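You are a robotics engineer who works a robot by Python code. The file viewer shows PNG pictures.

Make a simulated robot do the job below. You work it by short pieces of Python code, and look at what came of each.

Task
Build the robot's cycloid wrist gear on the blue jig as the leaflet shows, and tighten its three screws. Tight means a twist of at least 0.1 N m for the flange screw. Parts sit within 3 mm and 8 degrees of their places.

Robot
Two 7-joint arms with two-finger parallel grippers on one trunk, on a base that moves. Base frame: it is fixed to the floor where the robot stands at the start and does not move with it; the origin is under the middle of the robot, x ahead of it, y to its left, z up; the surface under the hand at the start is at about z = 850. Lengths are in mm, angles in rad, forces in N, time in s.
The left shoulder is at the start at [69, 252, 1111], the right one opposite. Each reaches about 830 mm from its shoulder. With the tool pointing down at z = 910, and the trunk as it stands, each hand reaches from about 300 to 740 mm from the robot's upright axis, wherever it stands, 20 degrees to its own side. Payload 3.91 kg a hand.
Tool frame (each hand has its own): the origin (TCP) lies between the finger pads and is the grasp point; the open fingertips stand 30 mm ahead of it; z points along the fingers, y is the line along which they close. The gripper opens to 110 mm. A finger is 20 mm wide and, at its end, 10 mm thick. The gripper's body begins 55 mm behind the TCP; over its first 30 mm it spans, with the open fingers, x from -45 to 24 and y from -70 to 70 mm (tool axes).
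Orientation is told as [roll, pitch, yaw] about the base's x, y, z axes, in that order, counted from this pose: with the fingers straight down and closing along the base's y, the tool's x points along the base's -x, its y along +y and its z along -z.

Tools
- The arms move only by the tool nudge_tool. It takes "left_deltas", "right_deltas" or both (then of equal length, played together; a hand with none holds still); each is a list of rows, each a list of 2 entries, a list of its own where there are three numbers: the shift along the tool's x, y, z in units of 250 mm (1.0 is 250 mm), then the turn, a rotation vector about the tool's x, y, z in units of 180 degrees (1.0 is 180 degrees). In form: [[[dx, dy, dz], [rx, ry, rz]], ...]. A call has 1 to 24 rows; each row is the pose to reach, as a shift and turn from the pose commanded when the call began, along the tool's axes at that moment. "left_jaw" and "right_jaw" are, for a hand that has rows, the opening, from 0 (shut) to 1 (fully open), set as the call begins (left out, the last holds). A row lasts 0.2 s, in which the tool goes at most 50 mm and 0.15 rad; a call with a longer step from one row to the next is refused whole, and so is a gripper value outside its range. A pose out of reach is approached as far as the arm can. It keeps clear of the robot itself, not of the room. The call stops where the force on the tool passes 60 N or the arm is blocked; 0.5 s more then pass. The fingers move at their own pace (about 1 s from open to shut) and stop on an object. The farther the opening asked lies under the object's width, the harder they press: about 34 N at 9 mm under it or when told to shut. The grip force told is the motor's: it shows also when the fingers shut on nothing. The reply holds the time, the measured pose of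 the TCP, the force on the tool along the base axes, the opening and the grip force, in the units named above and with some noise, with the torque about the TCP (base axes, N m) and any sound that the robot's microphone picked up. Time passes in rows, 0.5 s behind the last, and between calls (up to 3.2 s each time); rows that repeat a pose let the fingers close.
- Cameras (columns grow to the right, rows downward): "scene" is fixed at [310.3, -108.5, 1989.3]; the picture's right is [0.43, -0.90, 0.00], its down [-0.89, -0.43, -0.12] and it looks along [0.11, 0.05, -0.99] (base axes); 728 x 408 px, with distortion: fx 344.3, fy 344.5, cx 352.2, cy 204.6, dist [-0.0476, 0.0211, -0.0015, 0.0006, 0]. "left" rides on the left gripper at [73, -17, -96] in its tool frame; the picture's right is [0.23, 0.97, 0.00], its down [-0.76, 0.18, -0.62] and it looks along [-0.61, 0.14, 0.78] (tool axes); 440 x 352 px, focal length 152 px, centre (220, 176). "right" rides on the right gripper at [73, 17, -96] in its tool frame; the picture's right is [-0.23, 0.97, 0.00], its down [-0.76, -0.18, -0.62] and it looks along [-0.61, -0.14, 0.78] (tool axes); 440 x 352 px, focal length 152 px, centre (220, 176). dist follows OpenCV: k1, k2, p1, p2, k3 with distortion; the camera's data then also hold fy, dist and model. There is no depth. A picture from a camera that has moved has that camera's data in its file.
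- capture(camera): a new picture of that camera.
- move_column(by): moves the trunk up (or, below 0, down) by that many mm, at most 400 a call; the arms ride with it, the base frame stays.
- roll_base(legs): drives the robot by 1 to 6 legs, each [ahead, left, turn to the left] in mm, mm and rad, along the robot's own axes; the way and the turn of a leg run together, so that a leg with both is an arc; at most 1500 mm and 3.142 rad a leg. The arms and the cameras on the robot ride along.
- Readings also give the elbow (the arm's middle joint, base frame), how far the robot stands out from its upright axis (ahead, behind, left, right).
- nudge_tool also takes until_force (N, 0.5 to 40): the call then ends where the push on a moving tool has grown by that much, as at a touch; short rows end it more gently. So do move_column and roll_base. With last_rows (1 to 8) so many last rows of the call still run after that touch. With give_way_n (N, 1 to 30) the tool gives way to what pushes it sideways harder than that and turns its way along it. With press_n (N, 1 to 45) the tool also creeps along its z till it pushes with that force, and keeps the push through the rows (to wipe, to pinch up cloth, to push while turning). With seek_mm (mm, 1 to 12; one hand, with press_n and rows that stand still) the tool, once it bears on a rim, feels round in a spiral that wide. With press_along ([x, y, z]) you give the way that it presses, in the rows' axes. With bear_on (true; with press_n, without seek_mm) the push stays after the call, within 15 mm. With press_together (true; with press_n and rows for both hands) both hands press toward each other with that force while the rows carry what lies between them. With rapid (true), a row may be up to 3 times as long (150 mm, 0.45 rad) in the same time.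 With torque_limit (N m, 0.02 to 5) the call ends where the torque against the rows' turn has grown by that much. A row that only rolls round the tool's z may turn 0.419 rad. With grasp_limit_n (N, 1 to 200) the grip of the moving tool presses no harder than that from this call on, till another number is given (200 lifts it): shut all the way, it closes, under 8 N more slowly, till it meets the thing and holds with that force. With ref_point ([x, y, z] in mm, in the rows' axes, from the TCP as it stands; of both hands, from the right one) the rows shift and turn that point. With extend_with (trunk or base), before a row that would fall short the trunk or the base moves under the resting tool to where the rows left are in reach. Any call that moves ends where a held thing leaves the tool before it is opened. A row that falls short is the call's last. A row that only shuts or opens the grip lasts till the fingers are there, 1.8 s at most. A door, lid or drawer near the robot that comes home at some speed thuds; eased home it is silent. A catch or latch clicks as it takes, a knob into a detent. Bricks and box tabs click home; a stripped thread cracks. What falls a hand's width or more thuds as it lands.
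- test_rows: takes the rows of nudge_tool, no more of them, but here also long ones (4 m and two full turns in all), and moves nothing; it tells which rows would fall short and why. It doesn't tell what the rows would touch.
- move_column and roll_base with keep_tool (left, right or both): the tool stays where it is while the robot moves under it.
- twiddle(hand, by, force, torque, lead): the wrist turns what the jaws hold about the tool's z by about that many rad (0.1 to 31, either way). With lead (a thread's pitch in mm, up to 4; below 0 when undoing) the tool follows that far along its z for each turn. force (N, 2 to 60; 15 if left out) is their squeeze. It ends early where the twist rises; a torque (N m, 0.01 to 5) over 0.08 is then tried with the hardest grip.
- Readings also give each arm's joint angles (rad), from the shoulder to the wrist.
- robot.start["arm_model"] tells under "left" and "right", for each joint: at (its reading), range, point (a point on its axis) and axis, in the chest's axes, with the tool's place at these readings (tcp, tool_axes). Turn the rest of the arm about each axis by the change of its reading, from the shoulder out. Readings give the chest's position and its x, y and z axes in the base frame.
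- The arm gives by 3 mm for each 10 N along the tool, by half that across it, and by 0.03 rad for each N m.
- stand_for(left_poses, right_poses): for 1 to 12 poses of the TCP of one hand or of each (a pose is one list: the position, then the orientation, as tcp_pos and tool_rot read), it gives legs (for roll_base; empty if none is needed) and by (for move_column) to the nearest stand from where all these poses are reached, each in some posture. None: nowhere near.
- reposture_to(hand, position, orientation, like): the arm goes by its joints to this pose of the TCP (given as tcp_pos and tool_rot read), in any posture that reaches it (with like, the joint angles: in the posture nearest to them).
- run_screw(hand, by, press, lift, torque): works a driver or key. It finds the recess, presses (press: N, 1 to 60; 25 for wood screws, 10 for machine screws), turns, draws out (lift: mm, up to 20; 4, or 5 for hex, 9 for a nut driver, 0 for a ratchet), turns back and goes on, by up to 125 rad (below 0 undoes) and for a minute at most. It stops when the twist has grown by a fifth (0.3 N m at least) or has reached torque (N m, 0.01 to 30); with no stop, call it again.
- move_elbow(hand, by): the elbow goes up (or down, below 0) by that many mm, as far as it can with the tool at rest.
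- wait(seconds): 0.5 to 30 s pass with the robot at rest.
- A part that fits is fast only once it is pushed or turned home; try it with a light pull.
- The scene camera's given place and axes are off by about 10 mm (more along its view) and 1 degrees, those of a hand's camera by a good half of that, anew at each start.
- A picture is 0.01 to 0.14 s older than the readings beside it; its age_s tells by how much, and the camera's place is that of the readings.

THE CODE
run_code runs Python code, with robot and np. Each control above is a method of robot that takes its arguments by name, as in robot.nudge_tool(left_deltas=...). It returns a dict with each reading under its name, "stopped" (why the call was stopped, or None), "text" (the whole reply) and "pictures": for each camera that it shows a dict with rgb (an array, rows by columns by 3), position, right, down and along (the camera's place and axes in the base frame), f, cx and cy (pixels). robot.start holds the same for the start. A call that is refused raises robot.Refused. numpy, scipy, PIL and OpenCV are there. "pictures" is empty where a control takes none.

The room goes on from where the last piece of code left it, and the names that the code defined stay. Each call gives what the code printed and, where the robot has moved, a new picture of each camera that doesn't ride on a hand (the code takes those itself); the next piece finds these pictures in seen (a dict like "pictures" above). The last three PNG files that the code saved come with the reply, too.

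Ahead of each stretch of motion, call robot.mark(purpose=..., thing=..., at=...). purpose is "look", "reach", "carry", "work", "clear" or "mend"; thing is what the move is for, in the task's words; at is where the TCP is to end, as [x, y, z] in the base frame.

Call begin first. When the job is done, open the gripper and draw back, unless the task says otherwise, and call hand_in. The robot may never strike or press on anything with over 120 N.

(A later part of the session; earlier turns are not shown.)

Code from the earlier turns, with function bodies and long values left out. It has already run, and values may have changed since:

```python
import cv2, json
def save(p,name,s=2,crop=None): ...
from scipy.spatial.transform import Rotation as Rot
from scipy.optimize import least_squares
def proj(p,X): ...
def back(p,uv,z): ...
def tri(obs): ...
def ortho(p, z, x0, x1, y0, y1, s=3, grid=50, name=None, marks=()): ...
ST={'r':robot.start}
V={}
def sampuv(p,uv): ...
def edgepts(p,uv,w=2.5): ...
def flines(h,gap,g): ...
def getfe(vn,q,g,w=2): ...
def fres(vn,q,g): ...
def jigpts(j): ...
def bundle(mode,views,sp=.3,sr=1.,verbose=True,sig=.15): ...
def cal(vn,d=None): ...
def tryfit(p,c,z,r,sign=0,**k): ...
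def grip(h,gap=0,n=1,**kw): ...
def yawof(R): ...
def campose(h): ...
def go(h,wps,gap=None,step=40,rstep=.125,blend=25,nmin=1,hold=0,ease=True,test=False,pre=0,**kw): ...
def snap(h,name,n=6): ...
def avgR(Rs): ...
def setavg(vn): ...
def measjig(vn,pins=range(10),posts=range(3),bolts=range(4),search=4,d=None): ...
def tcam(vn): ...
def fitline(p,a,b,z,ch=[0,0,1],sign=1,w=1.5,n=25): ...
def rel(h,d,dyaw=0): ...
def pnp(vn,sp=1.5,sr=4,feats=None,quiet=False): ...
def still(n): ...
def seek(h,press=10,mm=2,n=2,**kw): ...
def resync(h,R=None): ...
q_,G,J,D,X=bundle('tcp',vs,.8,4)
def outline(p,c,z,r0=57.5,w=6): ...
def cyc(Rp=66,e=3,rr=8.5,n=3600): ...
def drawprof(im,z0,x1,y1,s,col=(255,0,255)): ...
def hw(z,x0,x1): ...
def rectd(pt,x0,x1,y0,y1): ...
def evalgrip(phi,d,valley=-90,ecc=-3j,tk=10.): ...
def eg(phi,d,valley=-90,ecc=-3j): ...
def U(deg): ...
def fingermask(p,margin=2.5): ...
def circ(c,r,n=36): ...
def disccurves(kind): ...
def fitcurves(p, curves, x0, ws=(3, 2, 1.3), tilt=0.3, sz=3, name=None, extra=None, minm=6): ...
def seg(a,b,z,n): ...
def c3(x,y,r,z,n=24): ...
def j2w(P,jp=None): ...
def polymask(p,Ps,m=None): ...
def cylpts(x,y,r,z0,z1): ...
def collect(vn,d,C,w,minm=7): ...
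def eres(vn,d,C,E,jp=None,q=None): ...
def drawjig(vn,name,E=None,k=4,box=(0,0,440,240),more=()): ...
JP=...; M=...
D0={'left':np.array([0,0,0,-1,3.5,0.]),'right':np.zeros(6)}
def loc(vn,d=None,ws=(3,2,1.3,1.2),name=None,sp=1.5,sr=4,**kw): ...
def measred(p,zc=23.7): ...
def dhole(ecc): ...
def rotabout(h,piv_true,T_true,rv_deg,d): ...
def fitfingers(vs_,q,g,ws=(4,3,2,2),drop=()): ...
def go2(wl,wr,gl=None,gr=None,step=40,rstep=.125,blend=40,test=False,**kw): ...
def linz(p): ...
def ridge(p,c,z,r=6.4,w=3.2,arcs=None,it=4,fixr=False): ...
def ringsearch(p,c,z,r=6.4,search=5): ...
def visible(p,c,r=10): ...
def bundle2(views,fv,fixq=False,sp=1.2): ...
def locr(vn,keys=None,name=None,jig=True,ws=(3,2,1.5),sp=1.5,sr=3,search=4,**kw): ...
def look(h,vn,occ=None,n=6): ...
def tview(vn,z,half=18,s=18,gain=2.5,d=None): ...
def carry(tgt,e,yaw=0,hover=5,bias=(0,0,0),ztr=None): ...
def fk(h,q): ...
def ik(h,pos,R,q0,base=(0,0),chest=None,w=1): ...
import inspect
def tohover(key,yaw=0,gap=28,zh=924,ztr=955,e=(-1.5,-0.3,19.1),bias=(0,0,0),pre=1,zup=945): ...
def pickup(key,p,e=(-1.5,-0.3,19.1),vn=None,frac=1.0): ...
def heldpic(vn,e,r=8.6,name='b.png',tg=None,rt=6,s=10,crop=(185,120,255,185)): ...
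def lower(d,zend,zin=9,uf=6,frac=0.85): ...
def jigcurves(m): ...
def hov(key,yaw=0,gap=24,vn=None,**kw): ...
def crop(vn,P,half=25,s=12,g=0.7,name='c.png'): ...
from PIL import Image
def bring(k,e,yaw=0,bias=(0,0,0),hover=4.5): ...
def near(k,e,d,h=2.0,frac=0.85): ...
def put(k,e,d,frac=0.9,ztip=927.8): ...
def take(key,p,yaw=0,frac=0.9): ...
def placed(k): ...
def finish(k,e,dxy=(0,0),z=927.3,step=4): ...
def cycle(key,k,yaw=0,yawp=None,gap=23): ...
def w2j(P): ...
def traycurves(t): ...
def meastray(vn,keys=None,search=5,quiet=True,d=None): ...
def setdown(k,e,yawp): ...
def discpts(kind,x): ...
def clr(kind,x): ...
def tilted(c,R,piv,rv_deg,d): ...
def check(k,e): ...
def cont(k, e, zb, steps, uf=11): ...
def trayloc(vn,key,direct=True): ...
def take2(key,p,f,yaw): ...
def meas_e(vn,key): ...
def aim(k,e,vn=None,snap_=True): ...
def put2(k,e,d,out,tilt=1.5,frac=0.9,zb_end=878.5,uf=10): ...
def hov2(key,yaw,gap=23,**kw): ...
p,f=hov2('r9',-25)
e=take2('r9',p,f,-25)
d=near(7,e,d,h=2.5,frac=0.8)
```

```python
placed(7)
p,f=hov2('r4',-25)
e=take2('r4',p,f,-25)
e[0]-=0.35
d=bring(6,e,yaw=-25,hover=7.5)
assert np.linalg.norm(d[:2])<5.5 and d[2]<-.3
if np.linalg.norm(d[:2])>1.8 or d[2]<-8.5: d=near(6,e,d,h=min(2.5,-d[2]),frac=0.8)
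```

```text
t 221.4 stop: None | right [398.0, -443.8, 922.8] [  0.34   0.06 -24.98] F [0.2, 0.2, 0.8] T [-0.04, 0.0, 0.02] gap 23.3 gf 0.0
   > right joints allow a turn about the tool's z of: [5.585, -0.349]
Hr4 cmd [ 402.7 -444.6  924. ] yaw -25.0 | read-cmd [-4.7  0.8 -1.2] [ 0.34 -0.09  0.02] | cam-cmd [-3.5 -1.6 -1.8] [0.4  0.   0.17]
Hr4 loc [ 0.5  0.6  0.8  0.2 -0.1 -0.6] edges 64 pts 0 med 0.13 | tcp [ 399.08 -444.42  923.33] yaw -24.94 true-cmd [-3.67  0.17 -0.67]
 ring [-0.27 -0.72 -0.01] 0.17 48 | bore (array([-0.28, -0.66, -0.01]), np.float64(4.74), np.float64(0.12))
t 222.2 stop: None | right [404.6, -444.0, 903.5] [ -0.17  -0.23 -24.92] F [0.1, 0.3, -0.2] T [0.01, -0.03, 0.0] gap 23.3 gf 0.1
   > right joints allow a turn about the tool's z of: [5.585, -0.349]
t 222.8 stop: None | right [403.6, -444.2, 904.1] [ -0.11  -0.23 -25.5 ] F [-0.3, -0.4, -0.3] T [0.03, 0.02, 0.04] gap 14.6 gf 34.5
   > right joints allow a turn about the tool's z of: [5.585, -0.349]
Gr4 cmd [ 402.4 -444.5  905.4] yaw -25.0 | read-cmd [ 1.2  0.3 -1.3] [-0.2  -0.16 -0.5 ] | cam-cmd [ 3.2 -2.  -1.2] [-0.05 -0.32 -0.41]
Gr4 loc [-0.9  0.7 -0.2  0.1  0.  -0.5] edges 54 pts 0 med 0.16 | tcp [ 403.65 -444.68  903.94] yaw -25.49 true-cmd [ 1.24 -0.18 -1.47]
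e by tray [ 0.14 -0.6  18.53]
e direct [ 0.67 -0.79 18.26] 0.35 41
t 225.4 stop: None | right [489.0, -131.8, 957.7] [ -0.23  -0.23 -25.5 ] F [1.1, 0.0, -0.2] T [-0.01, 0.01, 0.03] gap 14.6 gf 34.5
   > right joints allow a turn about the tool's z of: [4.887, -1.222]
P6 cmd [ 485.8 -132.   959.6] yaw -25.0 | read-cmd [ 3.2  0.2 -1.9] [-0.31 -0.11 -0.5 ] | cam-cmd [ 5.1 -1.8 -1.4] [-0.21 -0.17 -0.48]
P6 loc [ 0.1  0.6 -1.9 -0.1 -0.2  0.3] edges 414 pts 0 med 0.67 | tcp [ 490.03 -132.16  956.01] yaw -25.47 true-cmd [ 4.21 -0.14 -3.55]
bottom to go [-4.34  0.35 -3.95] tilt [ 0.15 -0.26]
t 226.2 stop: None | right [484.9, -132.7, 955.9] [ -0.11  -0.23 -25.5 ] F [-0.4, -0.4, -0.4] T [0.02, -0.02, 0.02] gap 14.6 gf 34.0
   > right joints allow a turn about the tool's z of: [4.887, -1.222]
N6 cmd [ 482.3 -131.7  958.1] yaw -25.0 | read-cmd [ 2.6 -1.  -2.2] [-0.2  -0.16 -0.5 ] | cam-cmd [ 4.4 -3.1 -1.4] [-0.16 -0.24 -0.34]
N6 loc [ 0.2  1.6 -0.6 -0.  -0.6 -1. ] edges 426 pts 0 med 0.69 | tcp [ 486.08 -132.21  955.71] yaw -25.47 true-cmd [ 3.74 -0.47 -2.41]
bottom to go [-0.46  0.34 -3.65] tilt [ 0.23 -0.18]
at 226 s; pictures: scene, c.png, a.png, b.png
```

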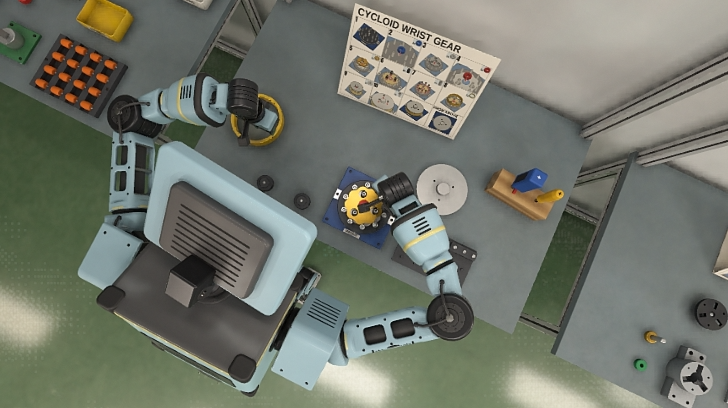

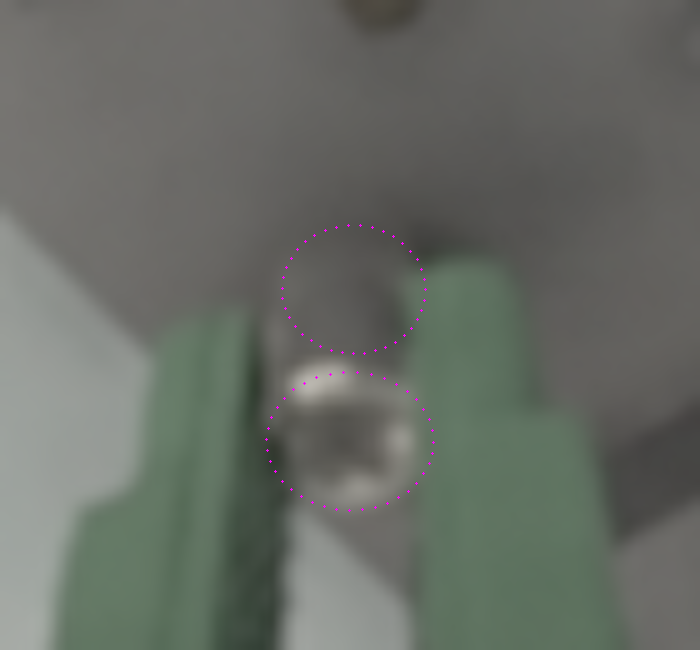

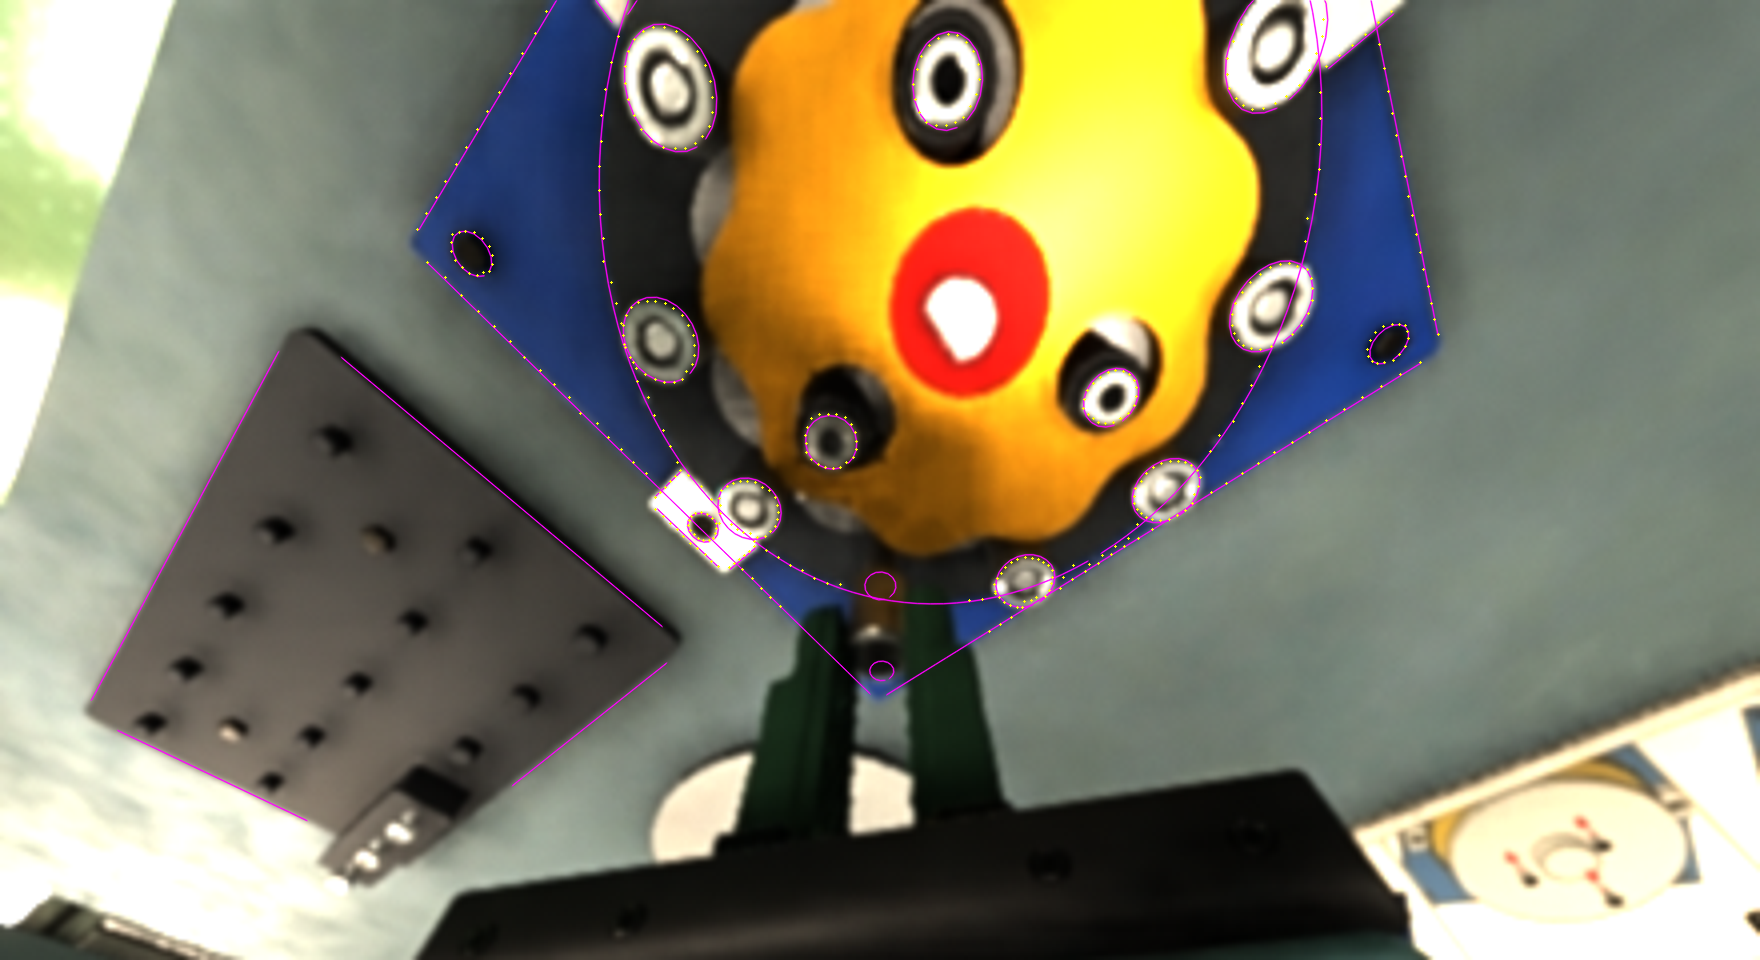

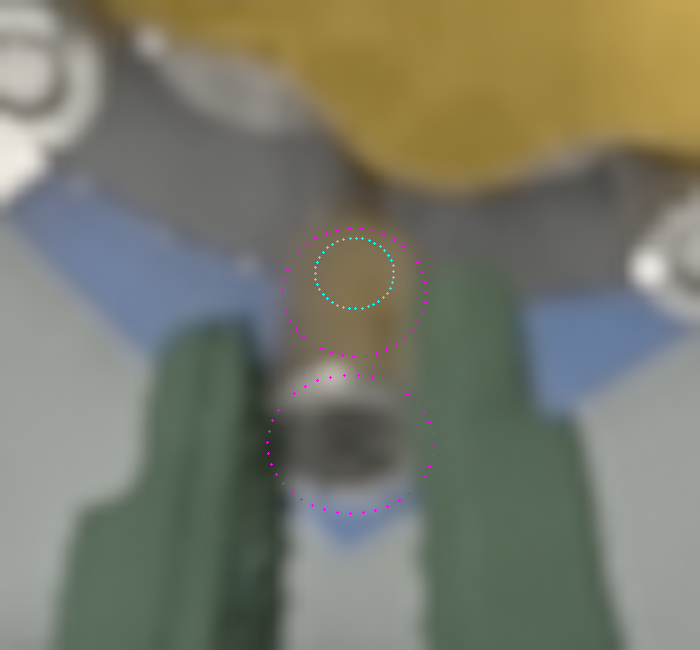

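```python
r,b=put2(6,e,d,-50,tilt=0,zb_end=880,uf=8)
save(V['L35'],'a.png',3)
print(V['L35']['cmd'][0],ST['r']['left_tcp_pos'])
```

```text
t 228.9 stop: None | right [485.6, -131.9, 929.1] [ -0.11  -0.23 -25.44] F [1.3, -0.2, -0.7] T [0.02, 0.0, 0.01] gap 14.5 gf 33.8
   > right joints allow a turn about the tool's z of: [4.887, -1.222]
I6 cmd [ 481.9 -131.4  930.7] yaw -25.0 | read-cmd [ 3.7 -0.5 -1.6] [-0.2  -0.16 -0.44] | cam-cmd [ 3.5 -2.4 -2.2] [-0.2  -0.2  -0.43]
I6 loc [-0.3  0.9  0.3  2.4 -0.9 -0.4] edges 391 pts 0 med 0.83 | tcp [ 485.25 -132.01  929.07] yaw -25.46 true-cmd [ 3.32 -0.58 -1.61]
bottom at [ 485.03 -132.2   880.8 ] off [-0.37 -0.04]
[ 520.  290. 1000.] [517.7, 289.2, 1000.9]
at 229 s; pictures: scene, b.png, a.png
```

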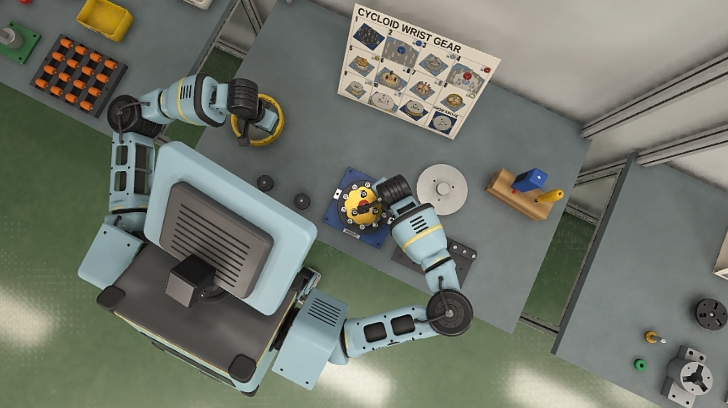

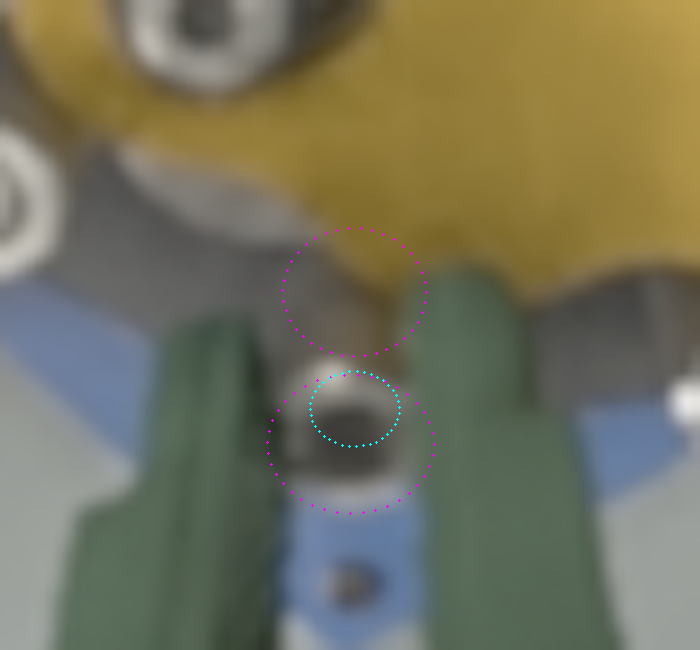

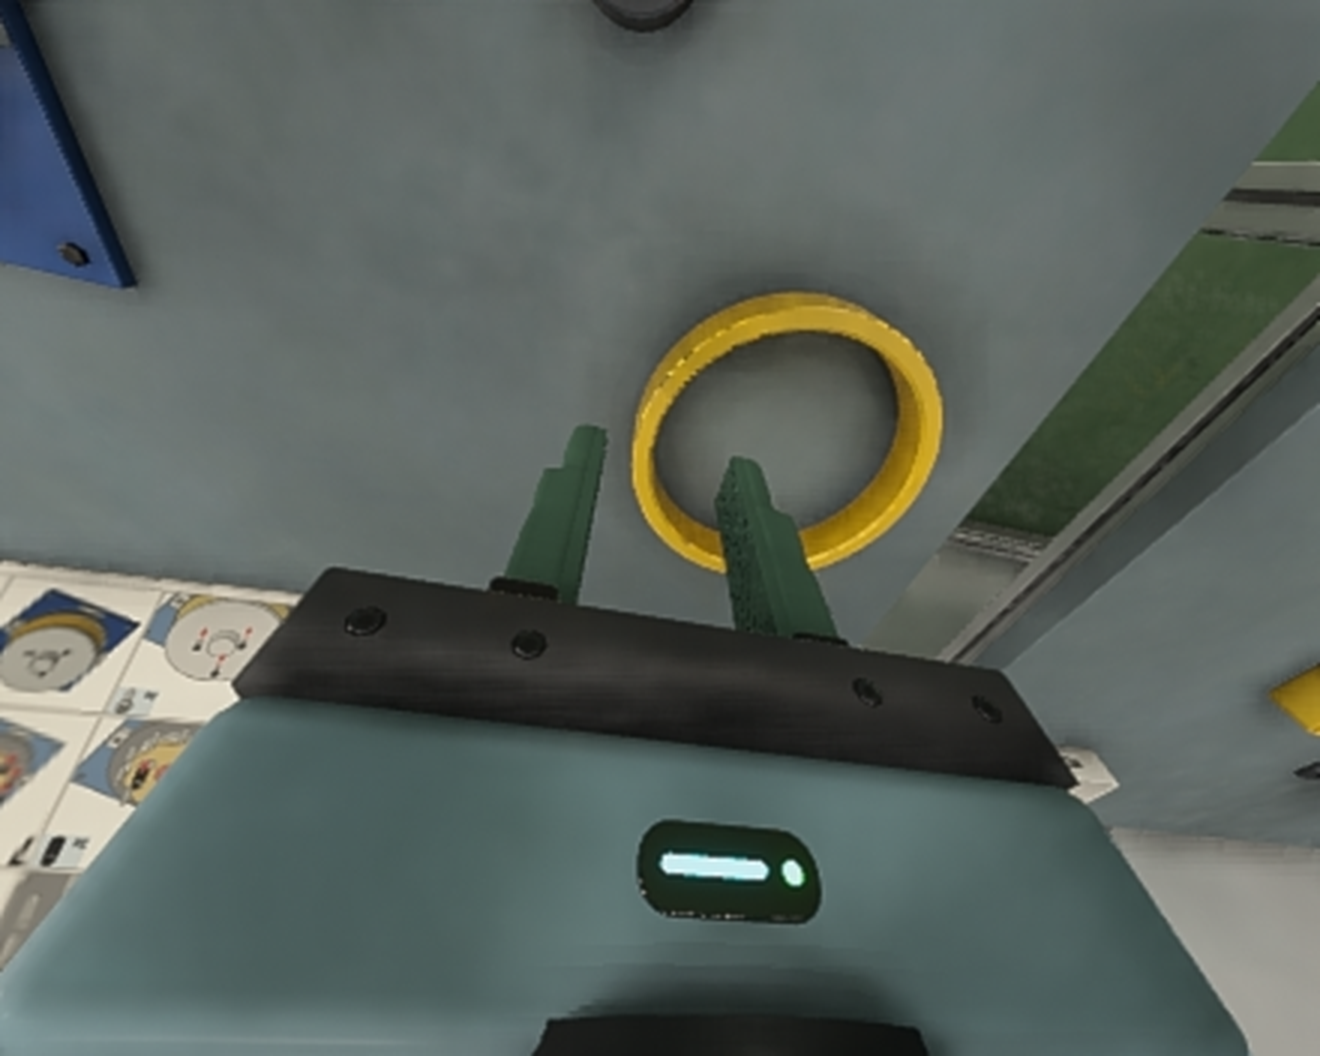

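```python
resync('left');look('left','L36');pL=cal('L36',D0['left'])
ortho(pL,885,440,650,260,470,5,20,'a.png')
save(V['L36'],'b.png',8,crop=(200,85,325,200))
print(M);print({k:ST['r'][k] for k in ST['r'] if k not in('pictures','text') and 'left' not in k and 'right' not in k})
```

```text
L36 cmd [ 517.6  288.9 1001.4] yaw 0.1 | read-cmd [ 0.1  0.3 -0.5] [ 0.02  0.08 -0.02] | cam-cmd [-0.1 -0.3  0.5] [-0.02 -0.08  0.02]
{'a': np.float64(99.21242515555792), 'b': np.float64(104.3396388688358), 'zpl': np.float64(856.3897127277468), 'lx0': np.float64(-98.42999656572304), 'lx1': np.float64(-87.90956013765008), 'ly': np.float64(28.259477624107653), 'Rb': np.float64(86.65688061053025), 'zb': np.float64(872.3607789417639), 'cy0': np.float64(86.15860870465742), 'cy1': np.float64(103.76585206692613), 'cx': np.float64(15.894976710813513), 'zc': np.float64(868.6073661643001), 'rp': np.float64(4.423965994811913), 'zp': np.float64(902.6836698261473), 'rq': np.float64(6.033200099416607), 'zq': np.float64(908.4142199260997), 'bx': np.float64(87.05929375550865), 'by': np.float64(92.0621106854531), 'zbo': np.float64(858.5781998589141), 'rbo': np.float64(4.878414857810388), 'zcb': np.float64(870.9943157422099), 'cby': np.float64(95.9491749245825)}
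{'stopped': None, 'time_s': 228.9, 'robot x, y, heading': [1.4, 142.6, -0.01], 'stands out': [566.0, 300.0, 479.0, 571.0], 'chest position': [51.1, 142.5, 1119.3], 'chest axes': [[0.874, -0.0027, -0.4859], [0.0031, 1.0, 0.0], [0.4859, -0.0015, 0.874]]}
at 229 s; pictures: a.png, b.png
```

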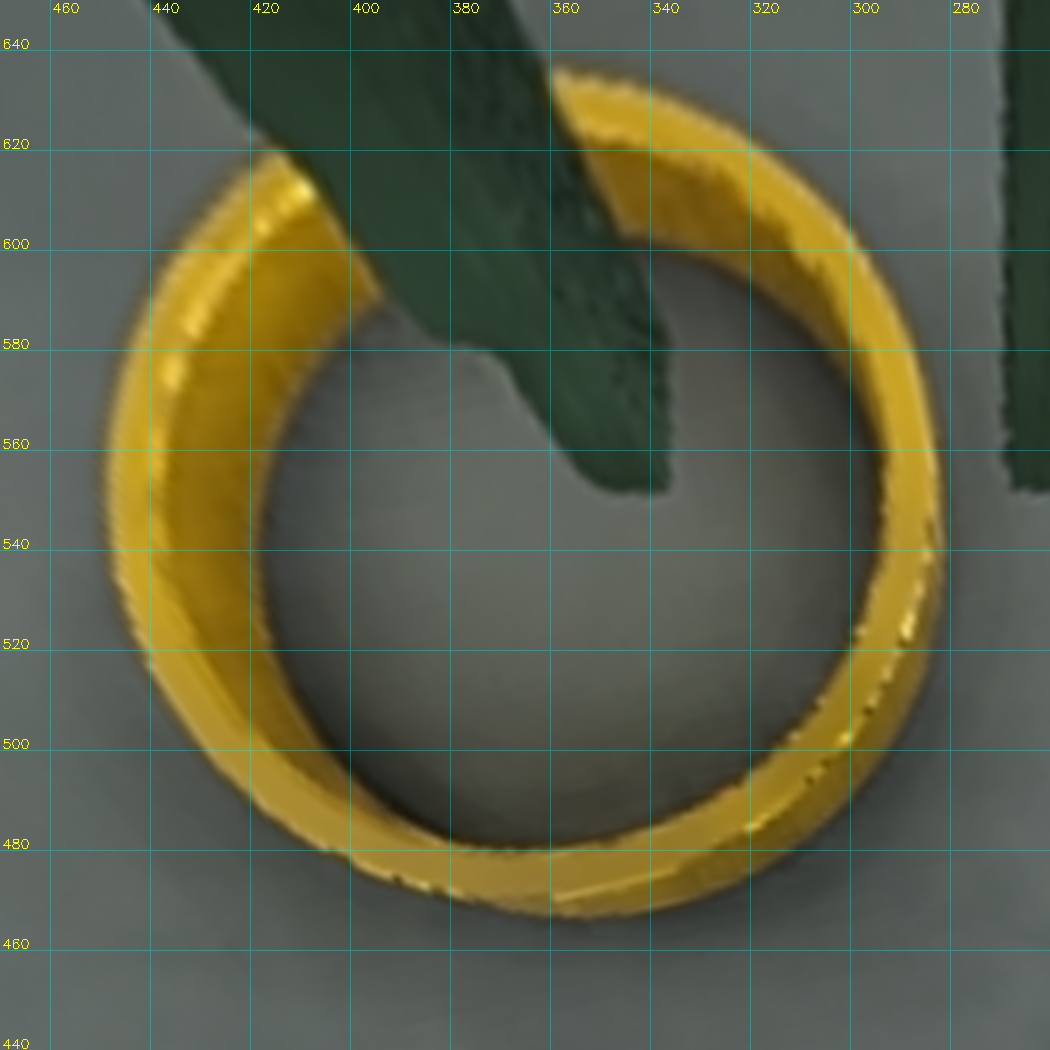

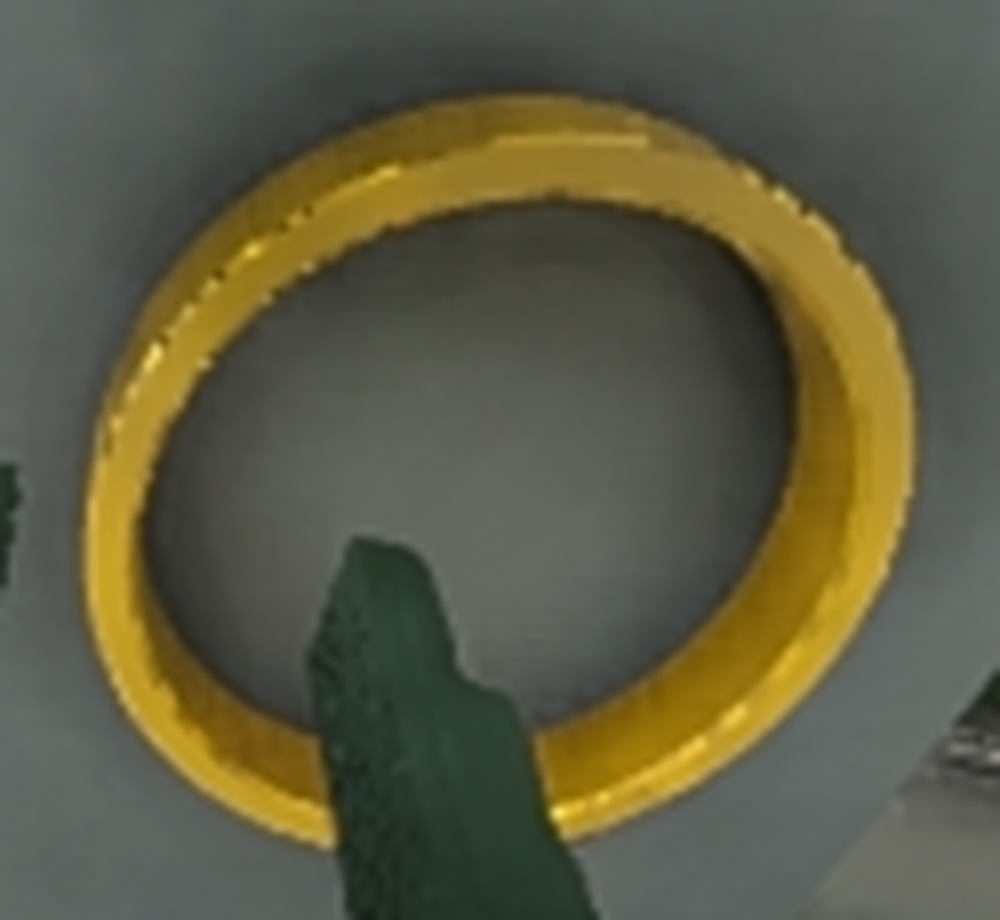

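```python
def ringfit(p,x0,free=(0,1,3,4,5),ws=(3,2,1.3),name=None,occ=None,prior=None,minm=8,curves='all'):
    # x=cx,cy,ztop,Ro,Ri,H,tiltx,tilty(deg)
    x=np.array(x0,float);th=np.radians(np.arange(0,360,3.));fm=fingermask(p)
    if occ is not None: fm=fm|(occ>0)
    Uc=np.stack([np.cos(th),np.sin(th),0*th],1)
    def cs(x):
        Rr=Rot.from_rotvec(np.radians([x[6],x[7],0]));c=x[:3]
        return [Rr.apply(Uc*x[3])+c,Rr.apply(Uc*x[3]-[0,0,x[5]])+c,Rr.apply(Uc*x[4])+c,Rr.apply(Uc*x[4]-[0,0,x[5]])+c],Rr.apply(Uc)
    q=dict(p);f=p.get('raw',p['f32']).astype(np.float32);ch=(f[...,0]+f[...,1])/2-f[...,2];q['f32']=np.dstack([ch]*3).astype(np.float32)
    for w in ws:
        C,N=cs(x);sel=[]
        for j,c in enumerate(C):
            v=p['position']-c;v/=np.linalg.norm(v,axis=1,keepdims=True);fac=(v*N).sum(1)
            vis=[fac<-.03,fac>.03,fac>.03,fac<-.03][j]
            if curves!='all' and j not in curves: vis=vis&False
            front=((c-p['position'])@p['along'])>15
            uv=proj(p,c);e_,ok,m=edgepts(q,uv,w);t=np.gradient(uv,axis=0);t/=np.linalg.norm(t,axis=1,keepdims=True)
            ins=(uv[:,0]>3)&(uv[:,0]<437)&(uv[:,1]>3)&(uv[:,1]<349);ii=np.clip(np.nan_to_num(uv),0,[439,351]).astype(int)
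            ok=vis&front&(m>minm)&ins&~fm[ii[:,1],ii[:,0]]&(np.linalg.norm(e_-uv,axis=1)<w*.9)
            sel.append((ok,e_[ok],np.stack([-t[:,1],t[:,0]],1)[ok]))
        fr=list(free)
        def res(y):
            xx=x.copy();xx[fr]=y;C,_=cs(xx);o=[((proj(p,c[s[0]])-s[1])*s[2]).sum(1)/.25 for c,s in zip(C,sel) if s[0].any()]
            if prior:o.append(prior(xx))
            return np.concatenate(o)
        s=least_squares(res,x[fr],loss='cauchy');x[fr]=s.x
    print('ring',x.round(2),'n',[int(s_[0].sum()) for s_ in sel],'med %.2f'%(np.median(abs(s.fun))*.25))
    if name:
        k=3;im=cv2.resize(np.clip(f*1.2,0,255).astype(np.uint8),None,fx=k,fy=k,interpolation=cv2.INTER_CUBIC)
        for c in cs(x)[0]:
            fr_=((c-p['position'])@p['along'])>15
            for u in proj(p,c[fr_])*k:
                if abs(u).max()<5000:cv2.circle(im,(int(u[0]),int(u[1])),1,(255,0,255),-1)
        for s_ in sel:
            for u in s_[1]*k:cv2.circle(im,(int(u[0]),int(u[1])),1,(0,255,255),-1)
        Image.fromarray(im).save(name)
    return x
xr=ringfit(pL,[553,365,885,83.5,72.5,34.5,0,0],free=(0,1,2,3,4,5),prior=lambda x:[(x[2]-x[5]-850.5)/.1],name='a.png')
```

```text
ring [555.51 368.12 878.88  84.94  74.56  28.38   0.     0.  ] n [63, 35, 38, 57] med 0.09
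at 229 s; pictures: a.png
```

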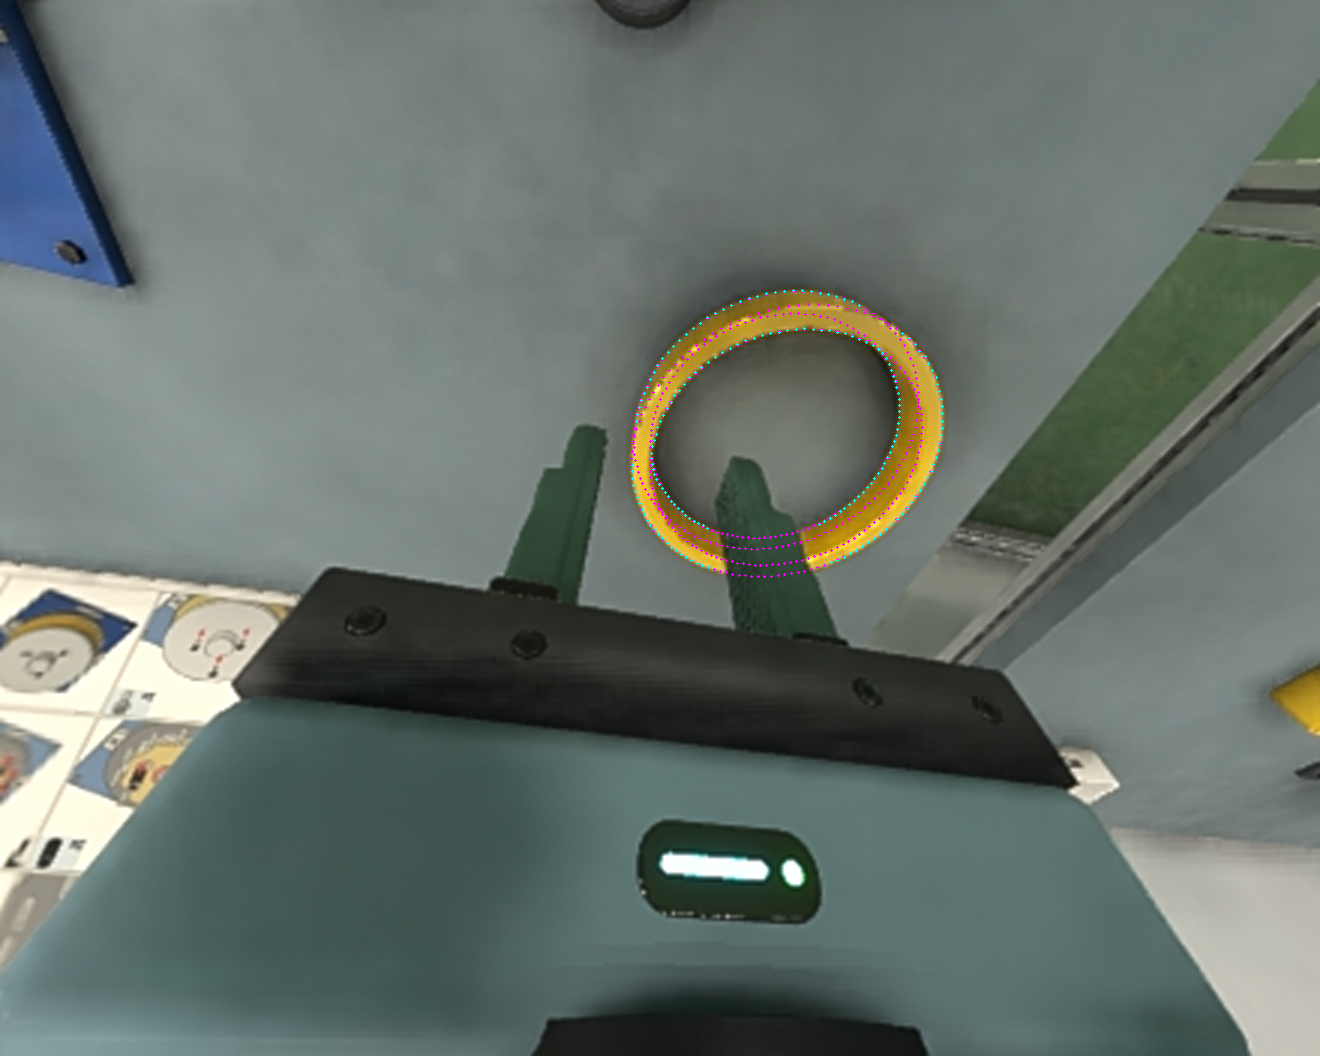

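```python
for ang in (180,0):
    u=np.exp(1j*np.radians(ang));c=JP[0]+1j*JP[1]
    for kind,x in (('g',[446.35,-81.9,0,29.35]),('y',[447.0,-75.4,0,150.15])):
        o=(cyc()*(1 if kind=='g' else np.exp(1j*np.radians(20)))*np.exp(1j*np.radians(x[3]))+x[0]+1j*x[1]-c)/u
        print(ang,kind,o.real[(abs(o.imag)<11)&(o.real>0)].max().round(1))
ims=[ortho(cal(vn,D[vn]),860,510,720,-385,-175,3,20,None) for vn in ['N8','Hr7','P9','R8']]
Image.fromarray(np.vstack([np.hstack(ims[:2]),np.hstack(ims[2:])])).save('a.png')
print(go('left',[((555.5,288,930),0),((555.5,288,888),0),((555.5,288,975),0),((366.6,-78.7,975),-90),((366.6,-78.7,910),-90)],step=100,rstep=.5,test=True))
print(go('right',[((485,-132,960),None),((610,-280,960),0),((610,-280,895),0),((610,-280,975),0),((446,-79,975),-30)],step=100,rstep=.5,test=True))
```

```text
180 g 60.0
180 y 59.5
0 g 59.6
0 y 60.2
left hand would fall short: row 7, 8, 9 (row 7: the arm would meet the robot's body; short by 24.0 mm and 0.087 rad; no clear posture reaches the last pose from here; it does with the base -71.0 mm ahead and -71.0 to the left; it does with the tool turned by [-0.262, 0.0, 0.0] rad about the base axes; with extend_with the robot looks for a place from which the rows are in reach)
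every row is in reach
at 229 s; pictures: scene, a.png
```

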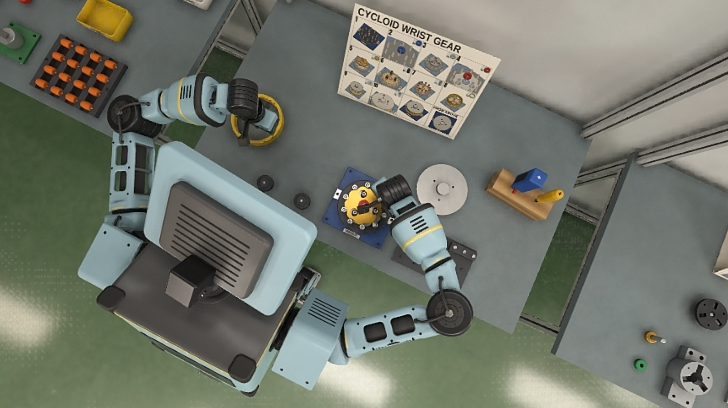

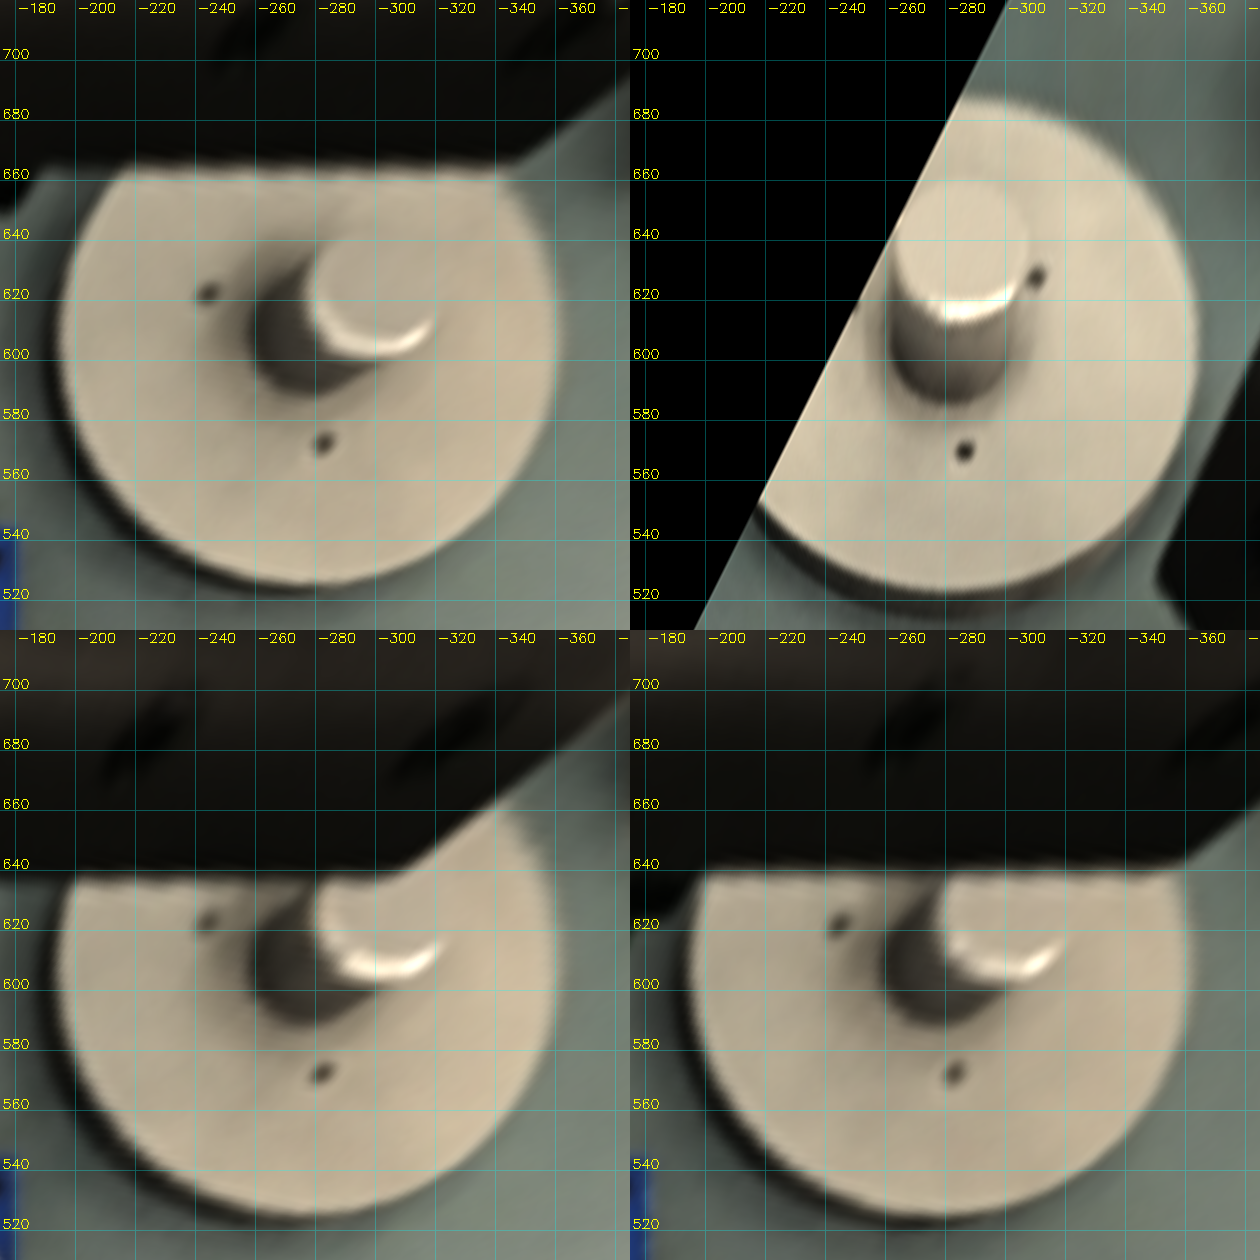

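```python
s_=seen['scene'];save(s_,'a.png',10,crop=(470,145,590,235))
ims=[]
for vn in ['R8','R17','P3','N4','N1','Hr0']:
    f=np.clip(V[vn].get('raw',V[vn]['f32']),0,255).astype(np.uint8)[200:352,0:130]
    ims.append(cv2.resize(f,None,fx=4,fy=4,interpolation=cv2.INTER_CUBIC))
Image.fromarray(np.vstack([np.hstack(ims[:3]),np.hstack(ims[3:])])).save('b.png')
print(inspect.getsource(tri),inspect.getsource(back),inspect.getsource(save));print([k for k in V if V[k]['hand']=='right'])
print(go('left',[((555.5,448,930),0),((555.5,448,888),0),((555.5,448,975),0),((526.6,-78.7,975),-90),((526.6,-78.7,910),-90)],step=100,rstep=.5,test=True))
```

```text
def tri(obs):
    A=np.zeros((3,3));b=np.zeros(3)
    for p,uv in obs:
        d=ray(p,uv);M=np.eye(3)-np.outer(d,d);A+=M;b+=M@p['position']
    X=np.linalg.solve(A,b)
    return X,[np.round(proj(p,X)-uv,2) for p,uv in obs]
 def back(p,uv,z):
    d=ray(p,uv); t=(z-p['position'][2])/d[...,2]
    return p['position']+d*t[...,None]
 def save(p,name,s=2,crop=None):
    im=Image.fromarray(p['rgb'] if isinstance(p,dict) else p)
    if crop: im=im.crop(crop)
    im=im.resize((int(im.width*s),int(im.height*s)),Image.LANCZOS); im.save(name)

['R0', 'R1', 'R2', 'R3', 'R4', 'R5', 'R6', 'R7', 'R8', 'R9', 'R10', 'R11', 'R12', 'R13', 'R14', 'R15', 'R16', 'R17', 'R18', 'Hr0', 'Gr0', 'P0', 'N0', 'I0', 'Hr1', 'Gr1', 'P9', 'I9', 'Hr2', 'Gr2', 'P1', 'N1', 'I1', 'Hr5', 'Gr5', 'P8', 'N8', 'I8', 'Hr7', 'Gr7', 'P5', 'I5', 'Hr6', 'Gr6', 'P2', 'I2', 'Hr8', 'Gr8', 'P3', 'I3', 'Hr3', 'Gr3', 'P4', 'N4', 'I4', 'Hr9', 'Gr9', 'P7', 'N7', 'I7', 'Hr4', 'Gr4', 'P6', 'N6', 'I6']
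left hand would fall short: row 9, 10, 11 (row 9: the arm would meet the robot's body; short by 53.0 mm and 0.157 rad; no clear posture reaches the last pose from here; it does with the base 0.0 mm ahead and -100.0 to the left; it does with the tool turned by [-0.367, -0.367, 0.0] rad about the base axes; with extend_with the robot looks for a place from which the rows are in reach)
at 229 s; pictures: scene, a.png, b.png
```

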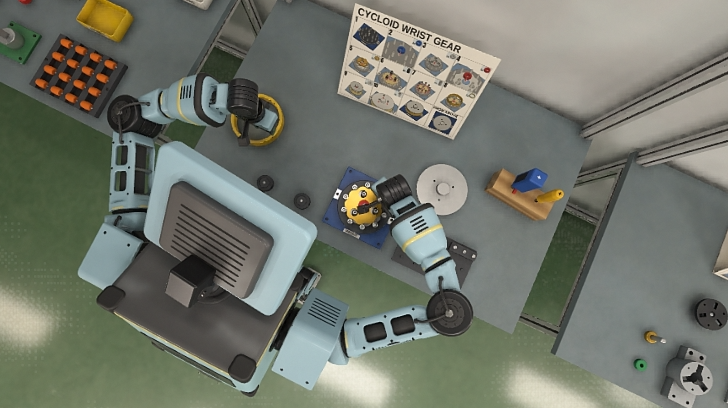

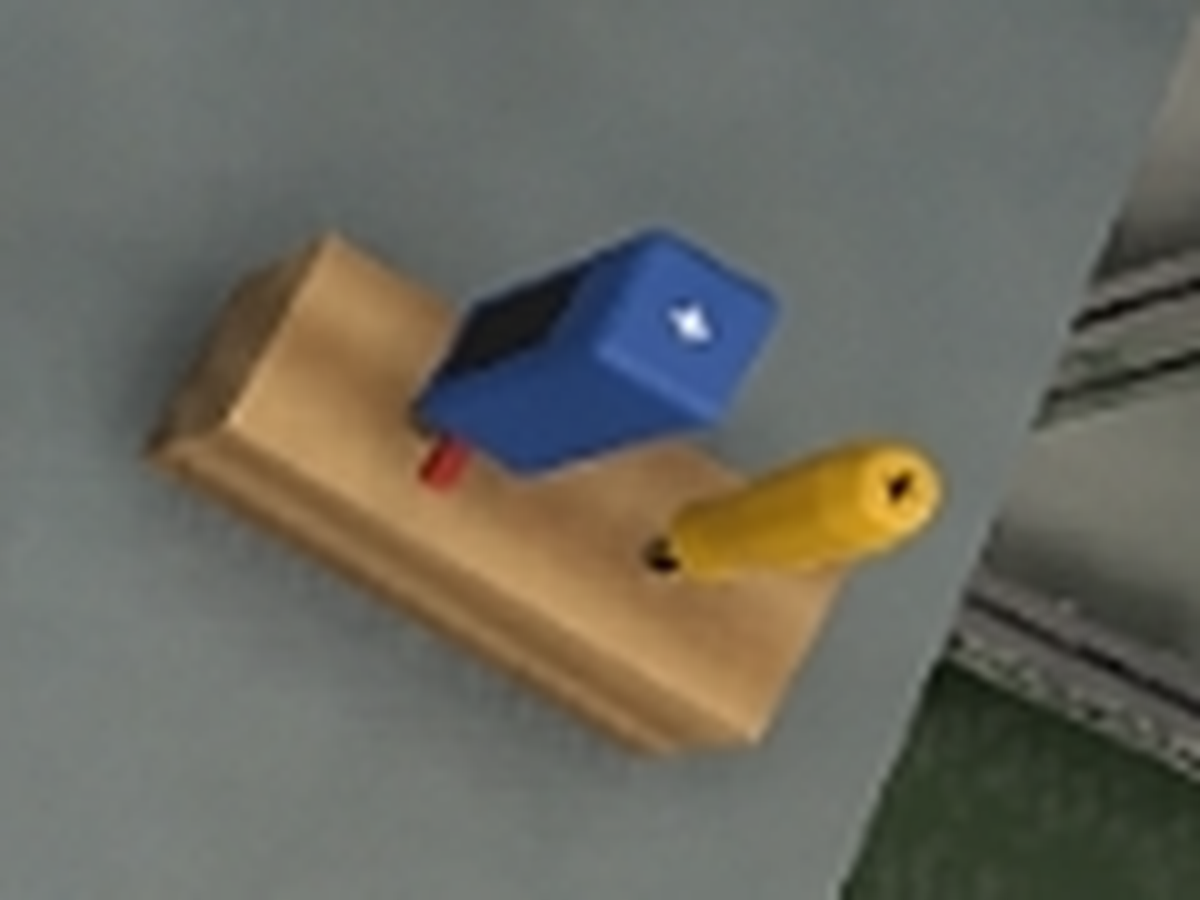

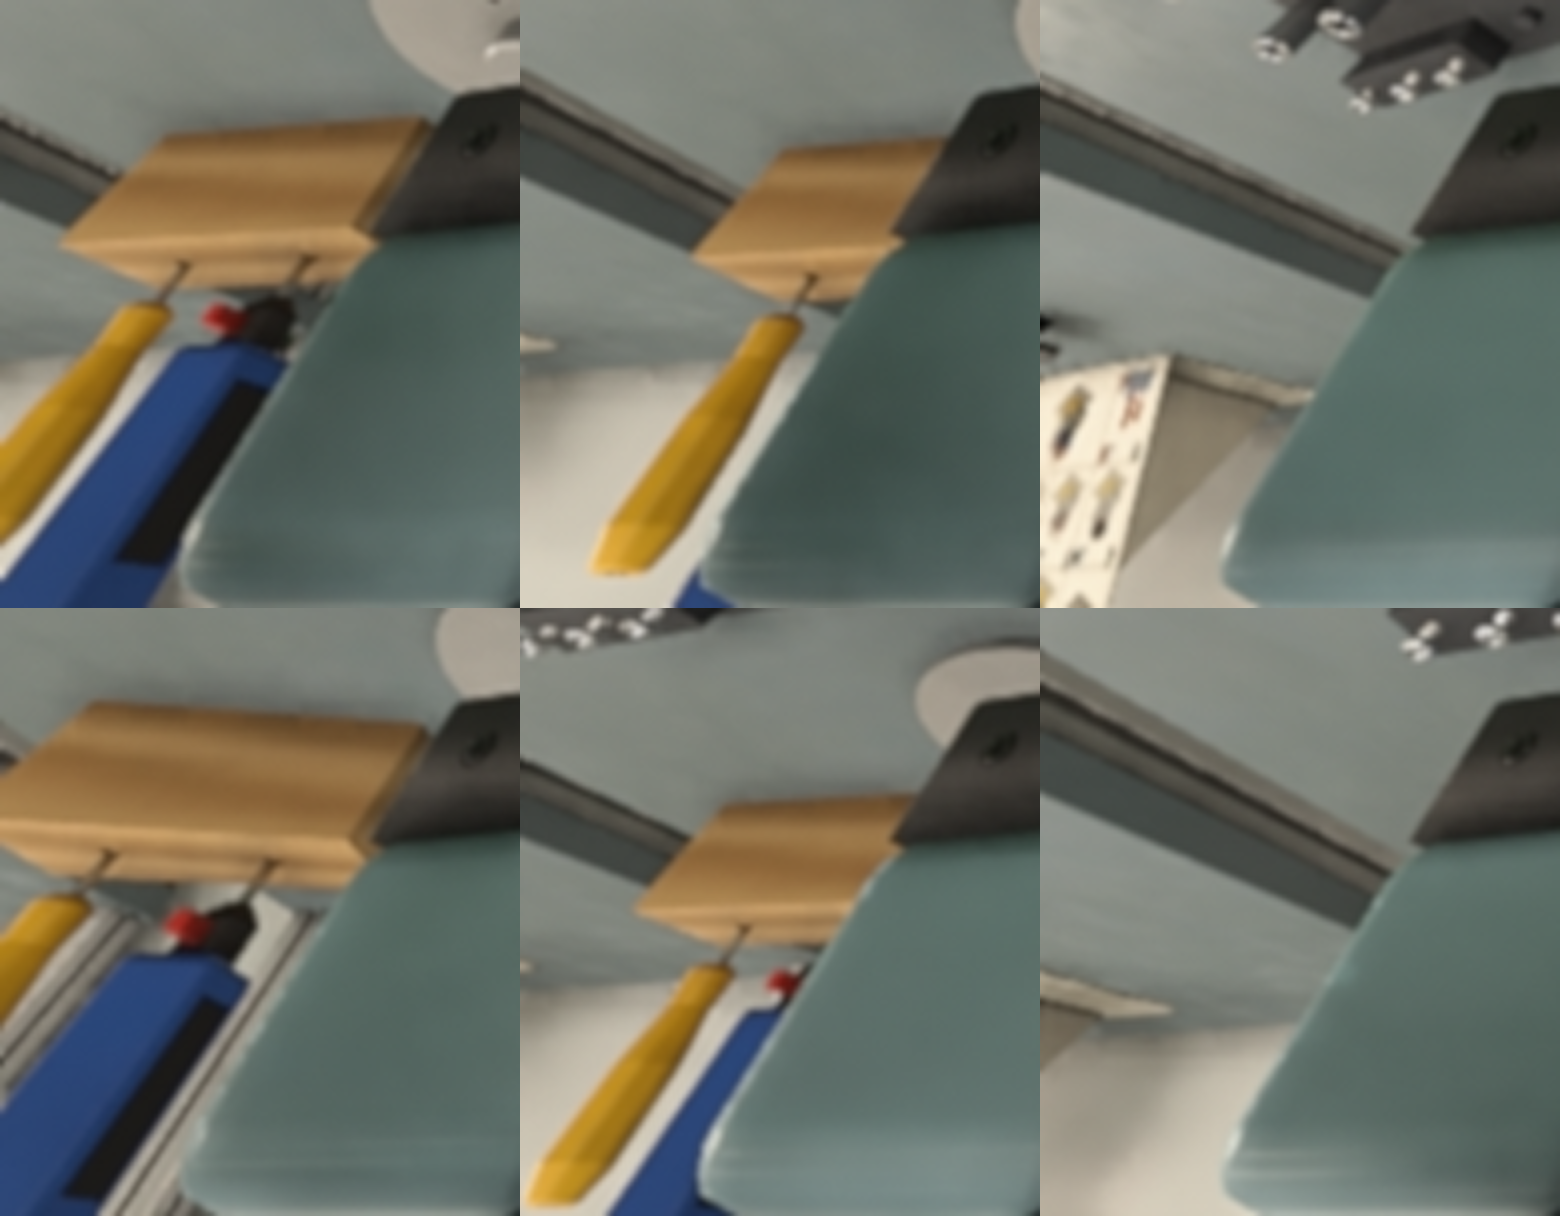

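```python
cv=lambda vn:cal(vn,D[vn])
sc=seen['scene']
Yh,r_=tri([(cv('N4'),(27.5,261)),(cv('R8'),(46.8,265.5)),(cv('R17'),(73.3,268.3)),(cv('N1'),(56.8,279.8)),(sc,(536.2,200.8))]);print(Yh,r_)
print(tri([(cv('N4'),(27.5,261)),(cv('R8'),(46.8,265.5)),(cv('R17'),(73.3,268.3)),(cv('N1'),(56.8,279.8))]))
print(tri([(cv('N4'),(68,263)),(cv('R8'),(77,264.3))]))
print('ytop',tri([(sc,(560,193.7)),(cv('R17'),(24.5,343)),(cv('N1'),(8.5,348.5))]))
for z in (1080,1120,1160):print(z,back(sc,np.array([539,177.3]),z).round(1),back(sc,np.array([560,193.7]),z).round(1))
print([back(sc,np.array(u),Yh[2]).round(1) for u in [(503.5,168.5),(493.2,187.5),(545.8,219)]])
print(proj(sc,np.array([[555.5,368.1,880],[446.65,-75.7,895],[611,-280,858]])))
```

```text
[ 701.25036406 -569.32669279  913.09742293] [array([-2.36, -0.55]), array([-0.45,  0.32]), array([-1.35,  0.35]), array([-0.24, -1.21]), array([-0.75, -2.75])]
(array([ 690.23093794, -549.65041493,  918.62941881]), [array([0.29, 0.08]), array([-0.3 ,  0.32]), array([-0.17,  0.39]), array([ 0.21, -0.72])])
(array([ 698.89707806, -467.61117916,  918.00069273]), [array([-0.09,  0.12]), array([ 0.07, -0.11])])
ytop (array([ 703.02532746, -568.08312675, 1043.2201738 ]), [array([-0.57, -2.89]), array([-2.79, -0.16]), array([-2.19, -0.44])])
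1080 [ 697.8 -485.4 1080. ] [ 681.1 -554.5 1080. ]
1120 [ 680.8 -468.8 1120. ] [ 664.7 -534.9 1120. ]
1160 [ 663.7 -452.2 1160. ] [ 648.4 -515.3 1160. ]
[array([ 745.1, -439. ,  913.1]), array([ 673.3, -432.8,  913.1]), array([ 653.5, -624.8,  913.1])]
[[256.36365985 118.42004132]
 [361.44932326 203.59802613]
 [437.56533729 187.28799608]]
at 229 s; pictures: none, as the robot has not moved
```

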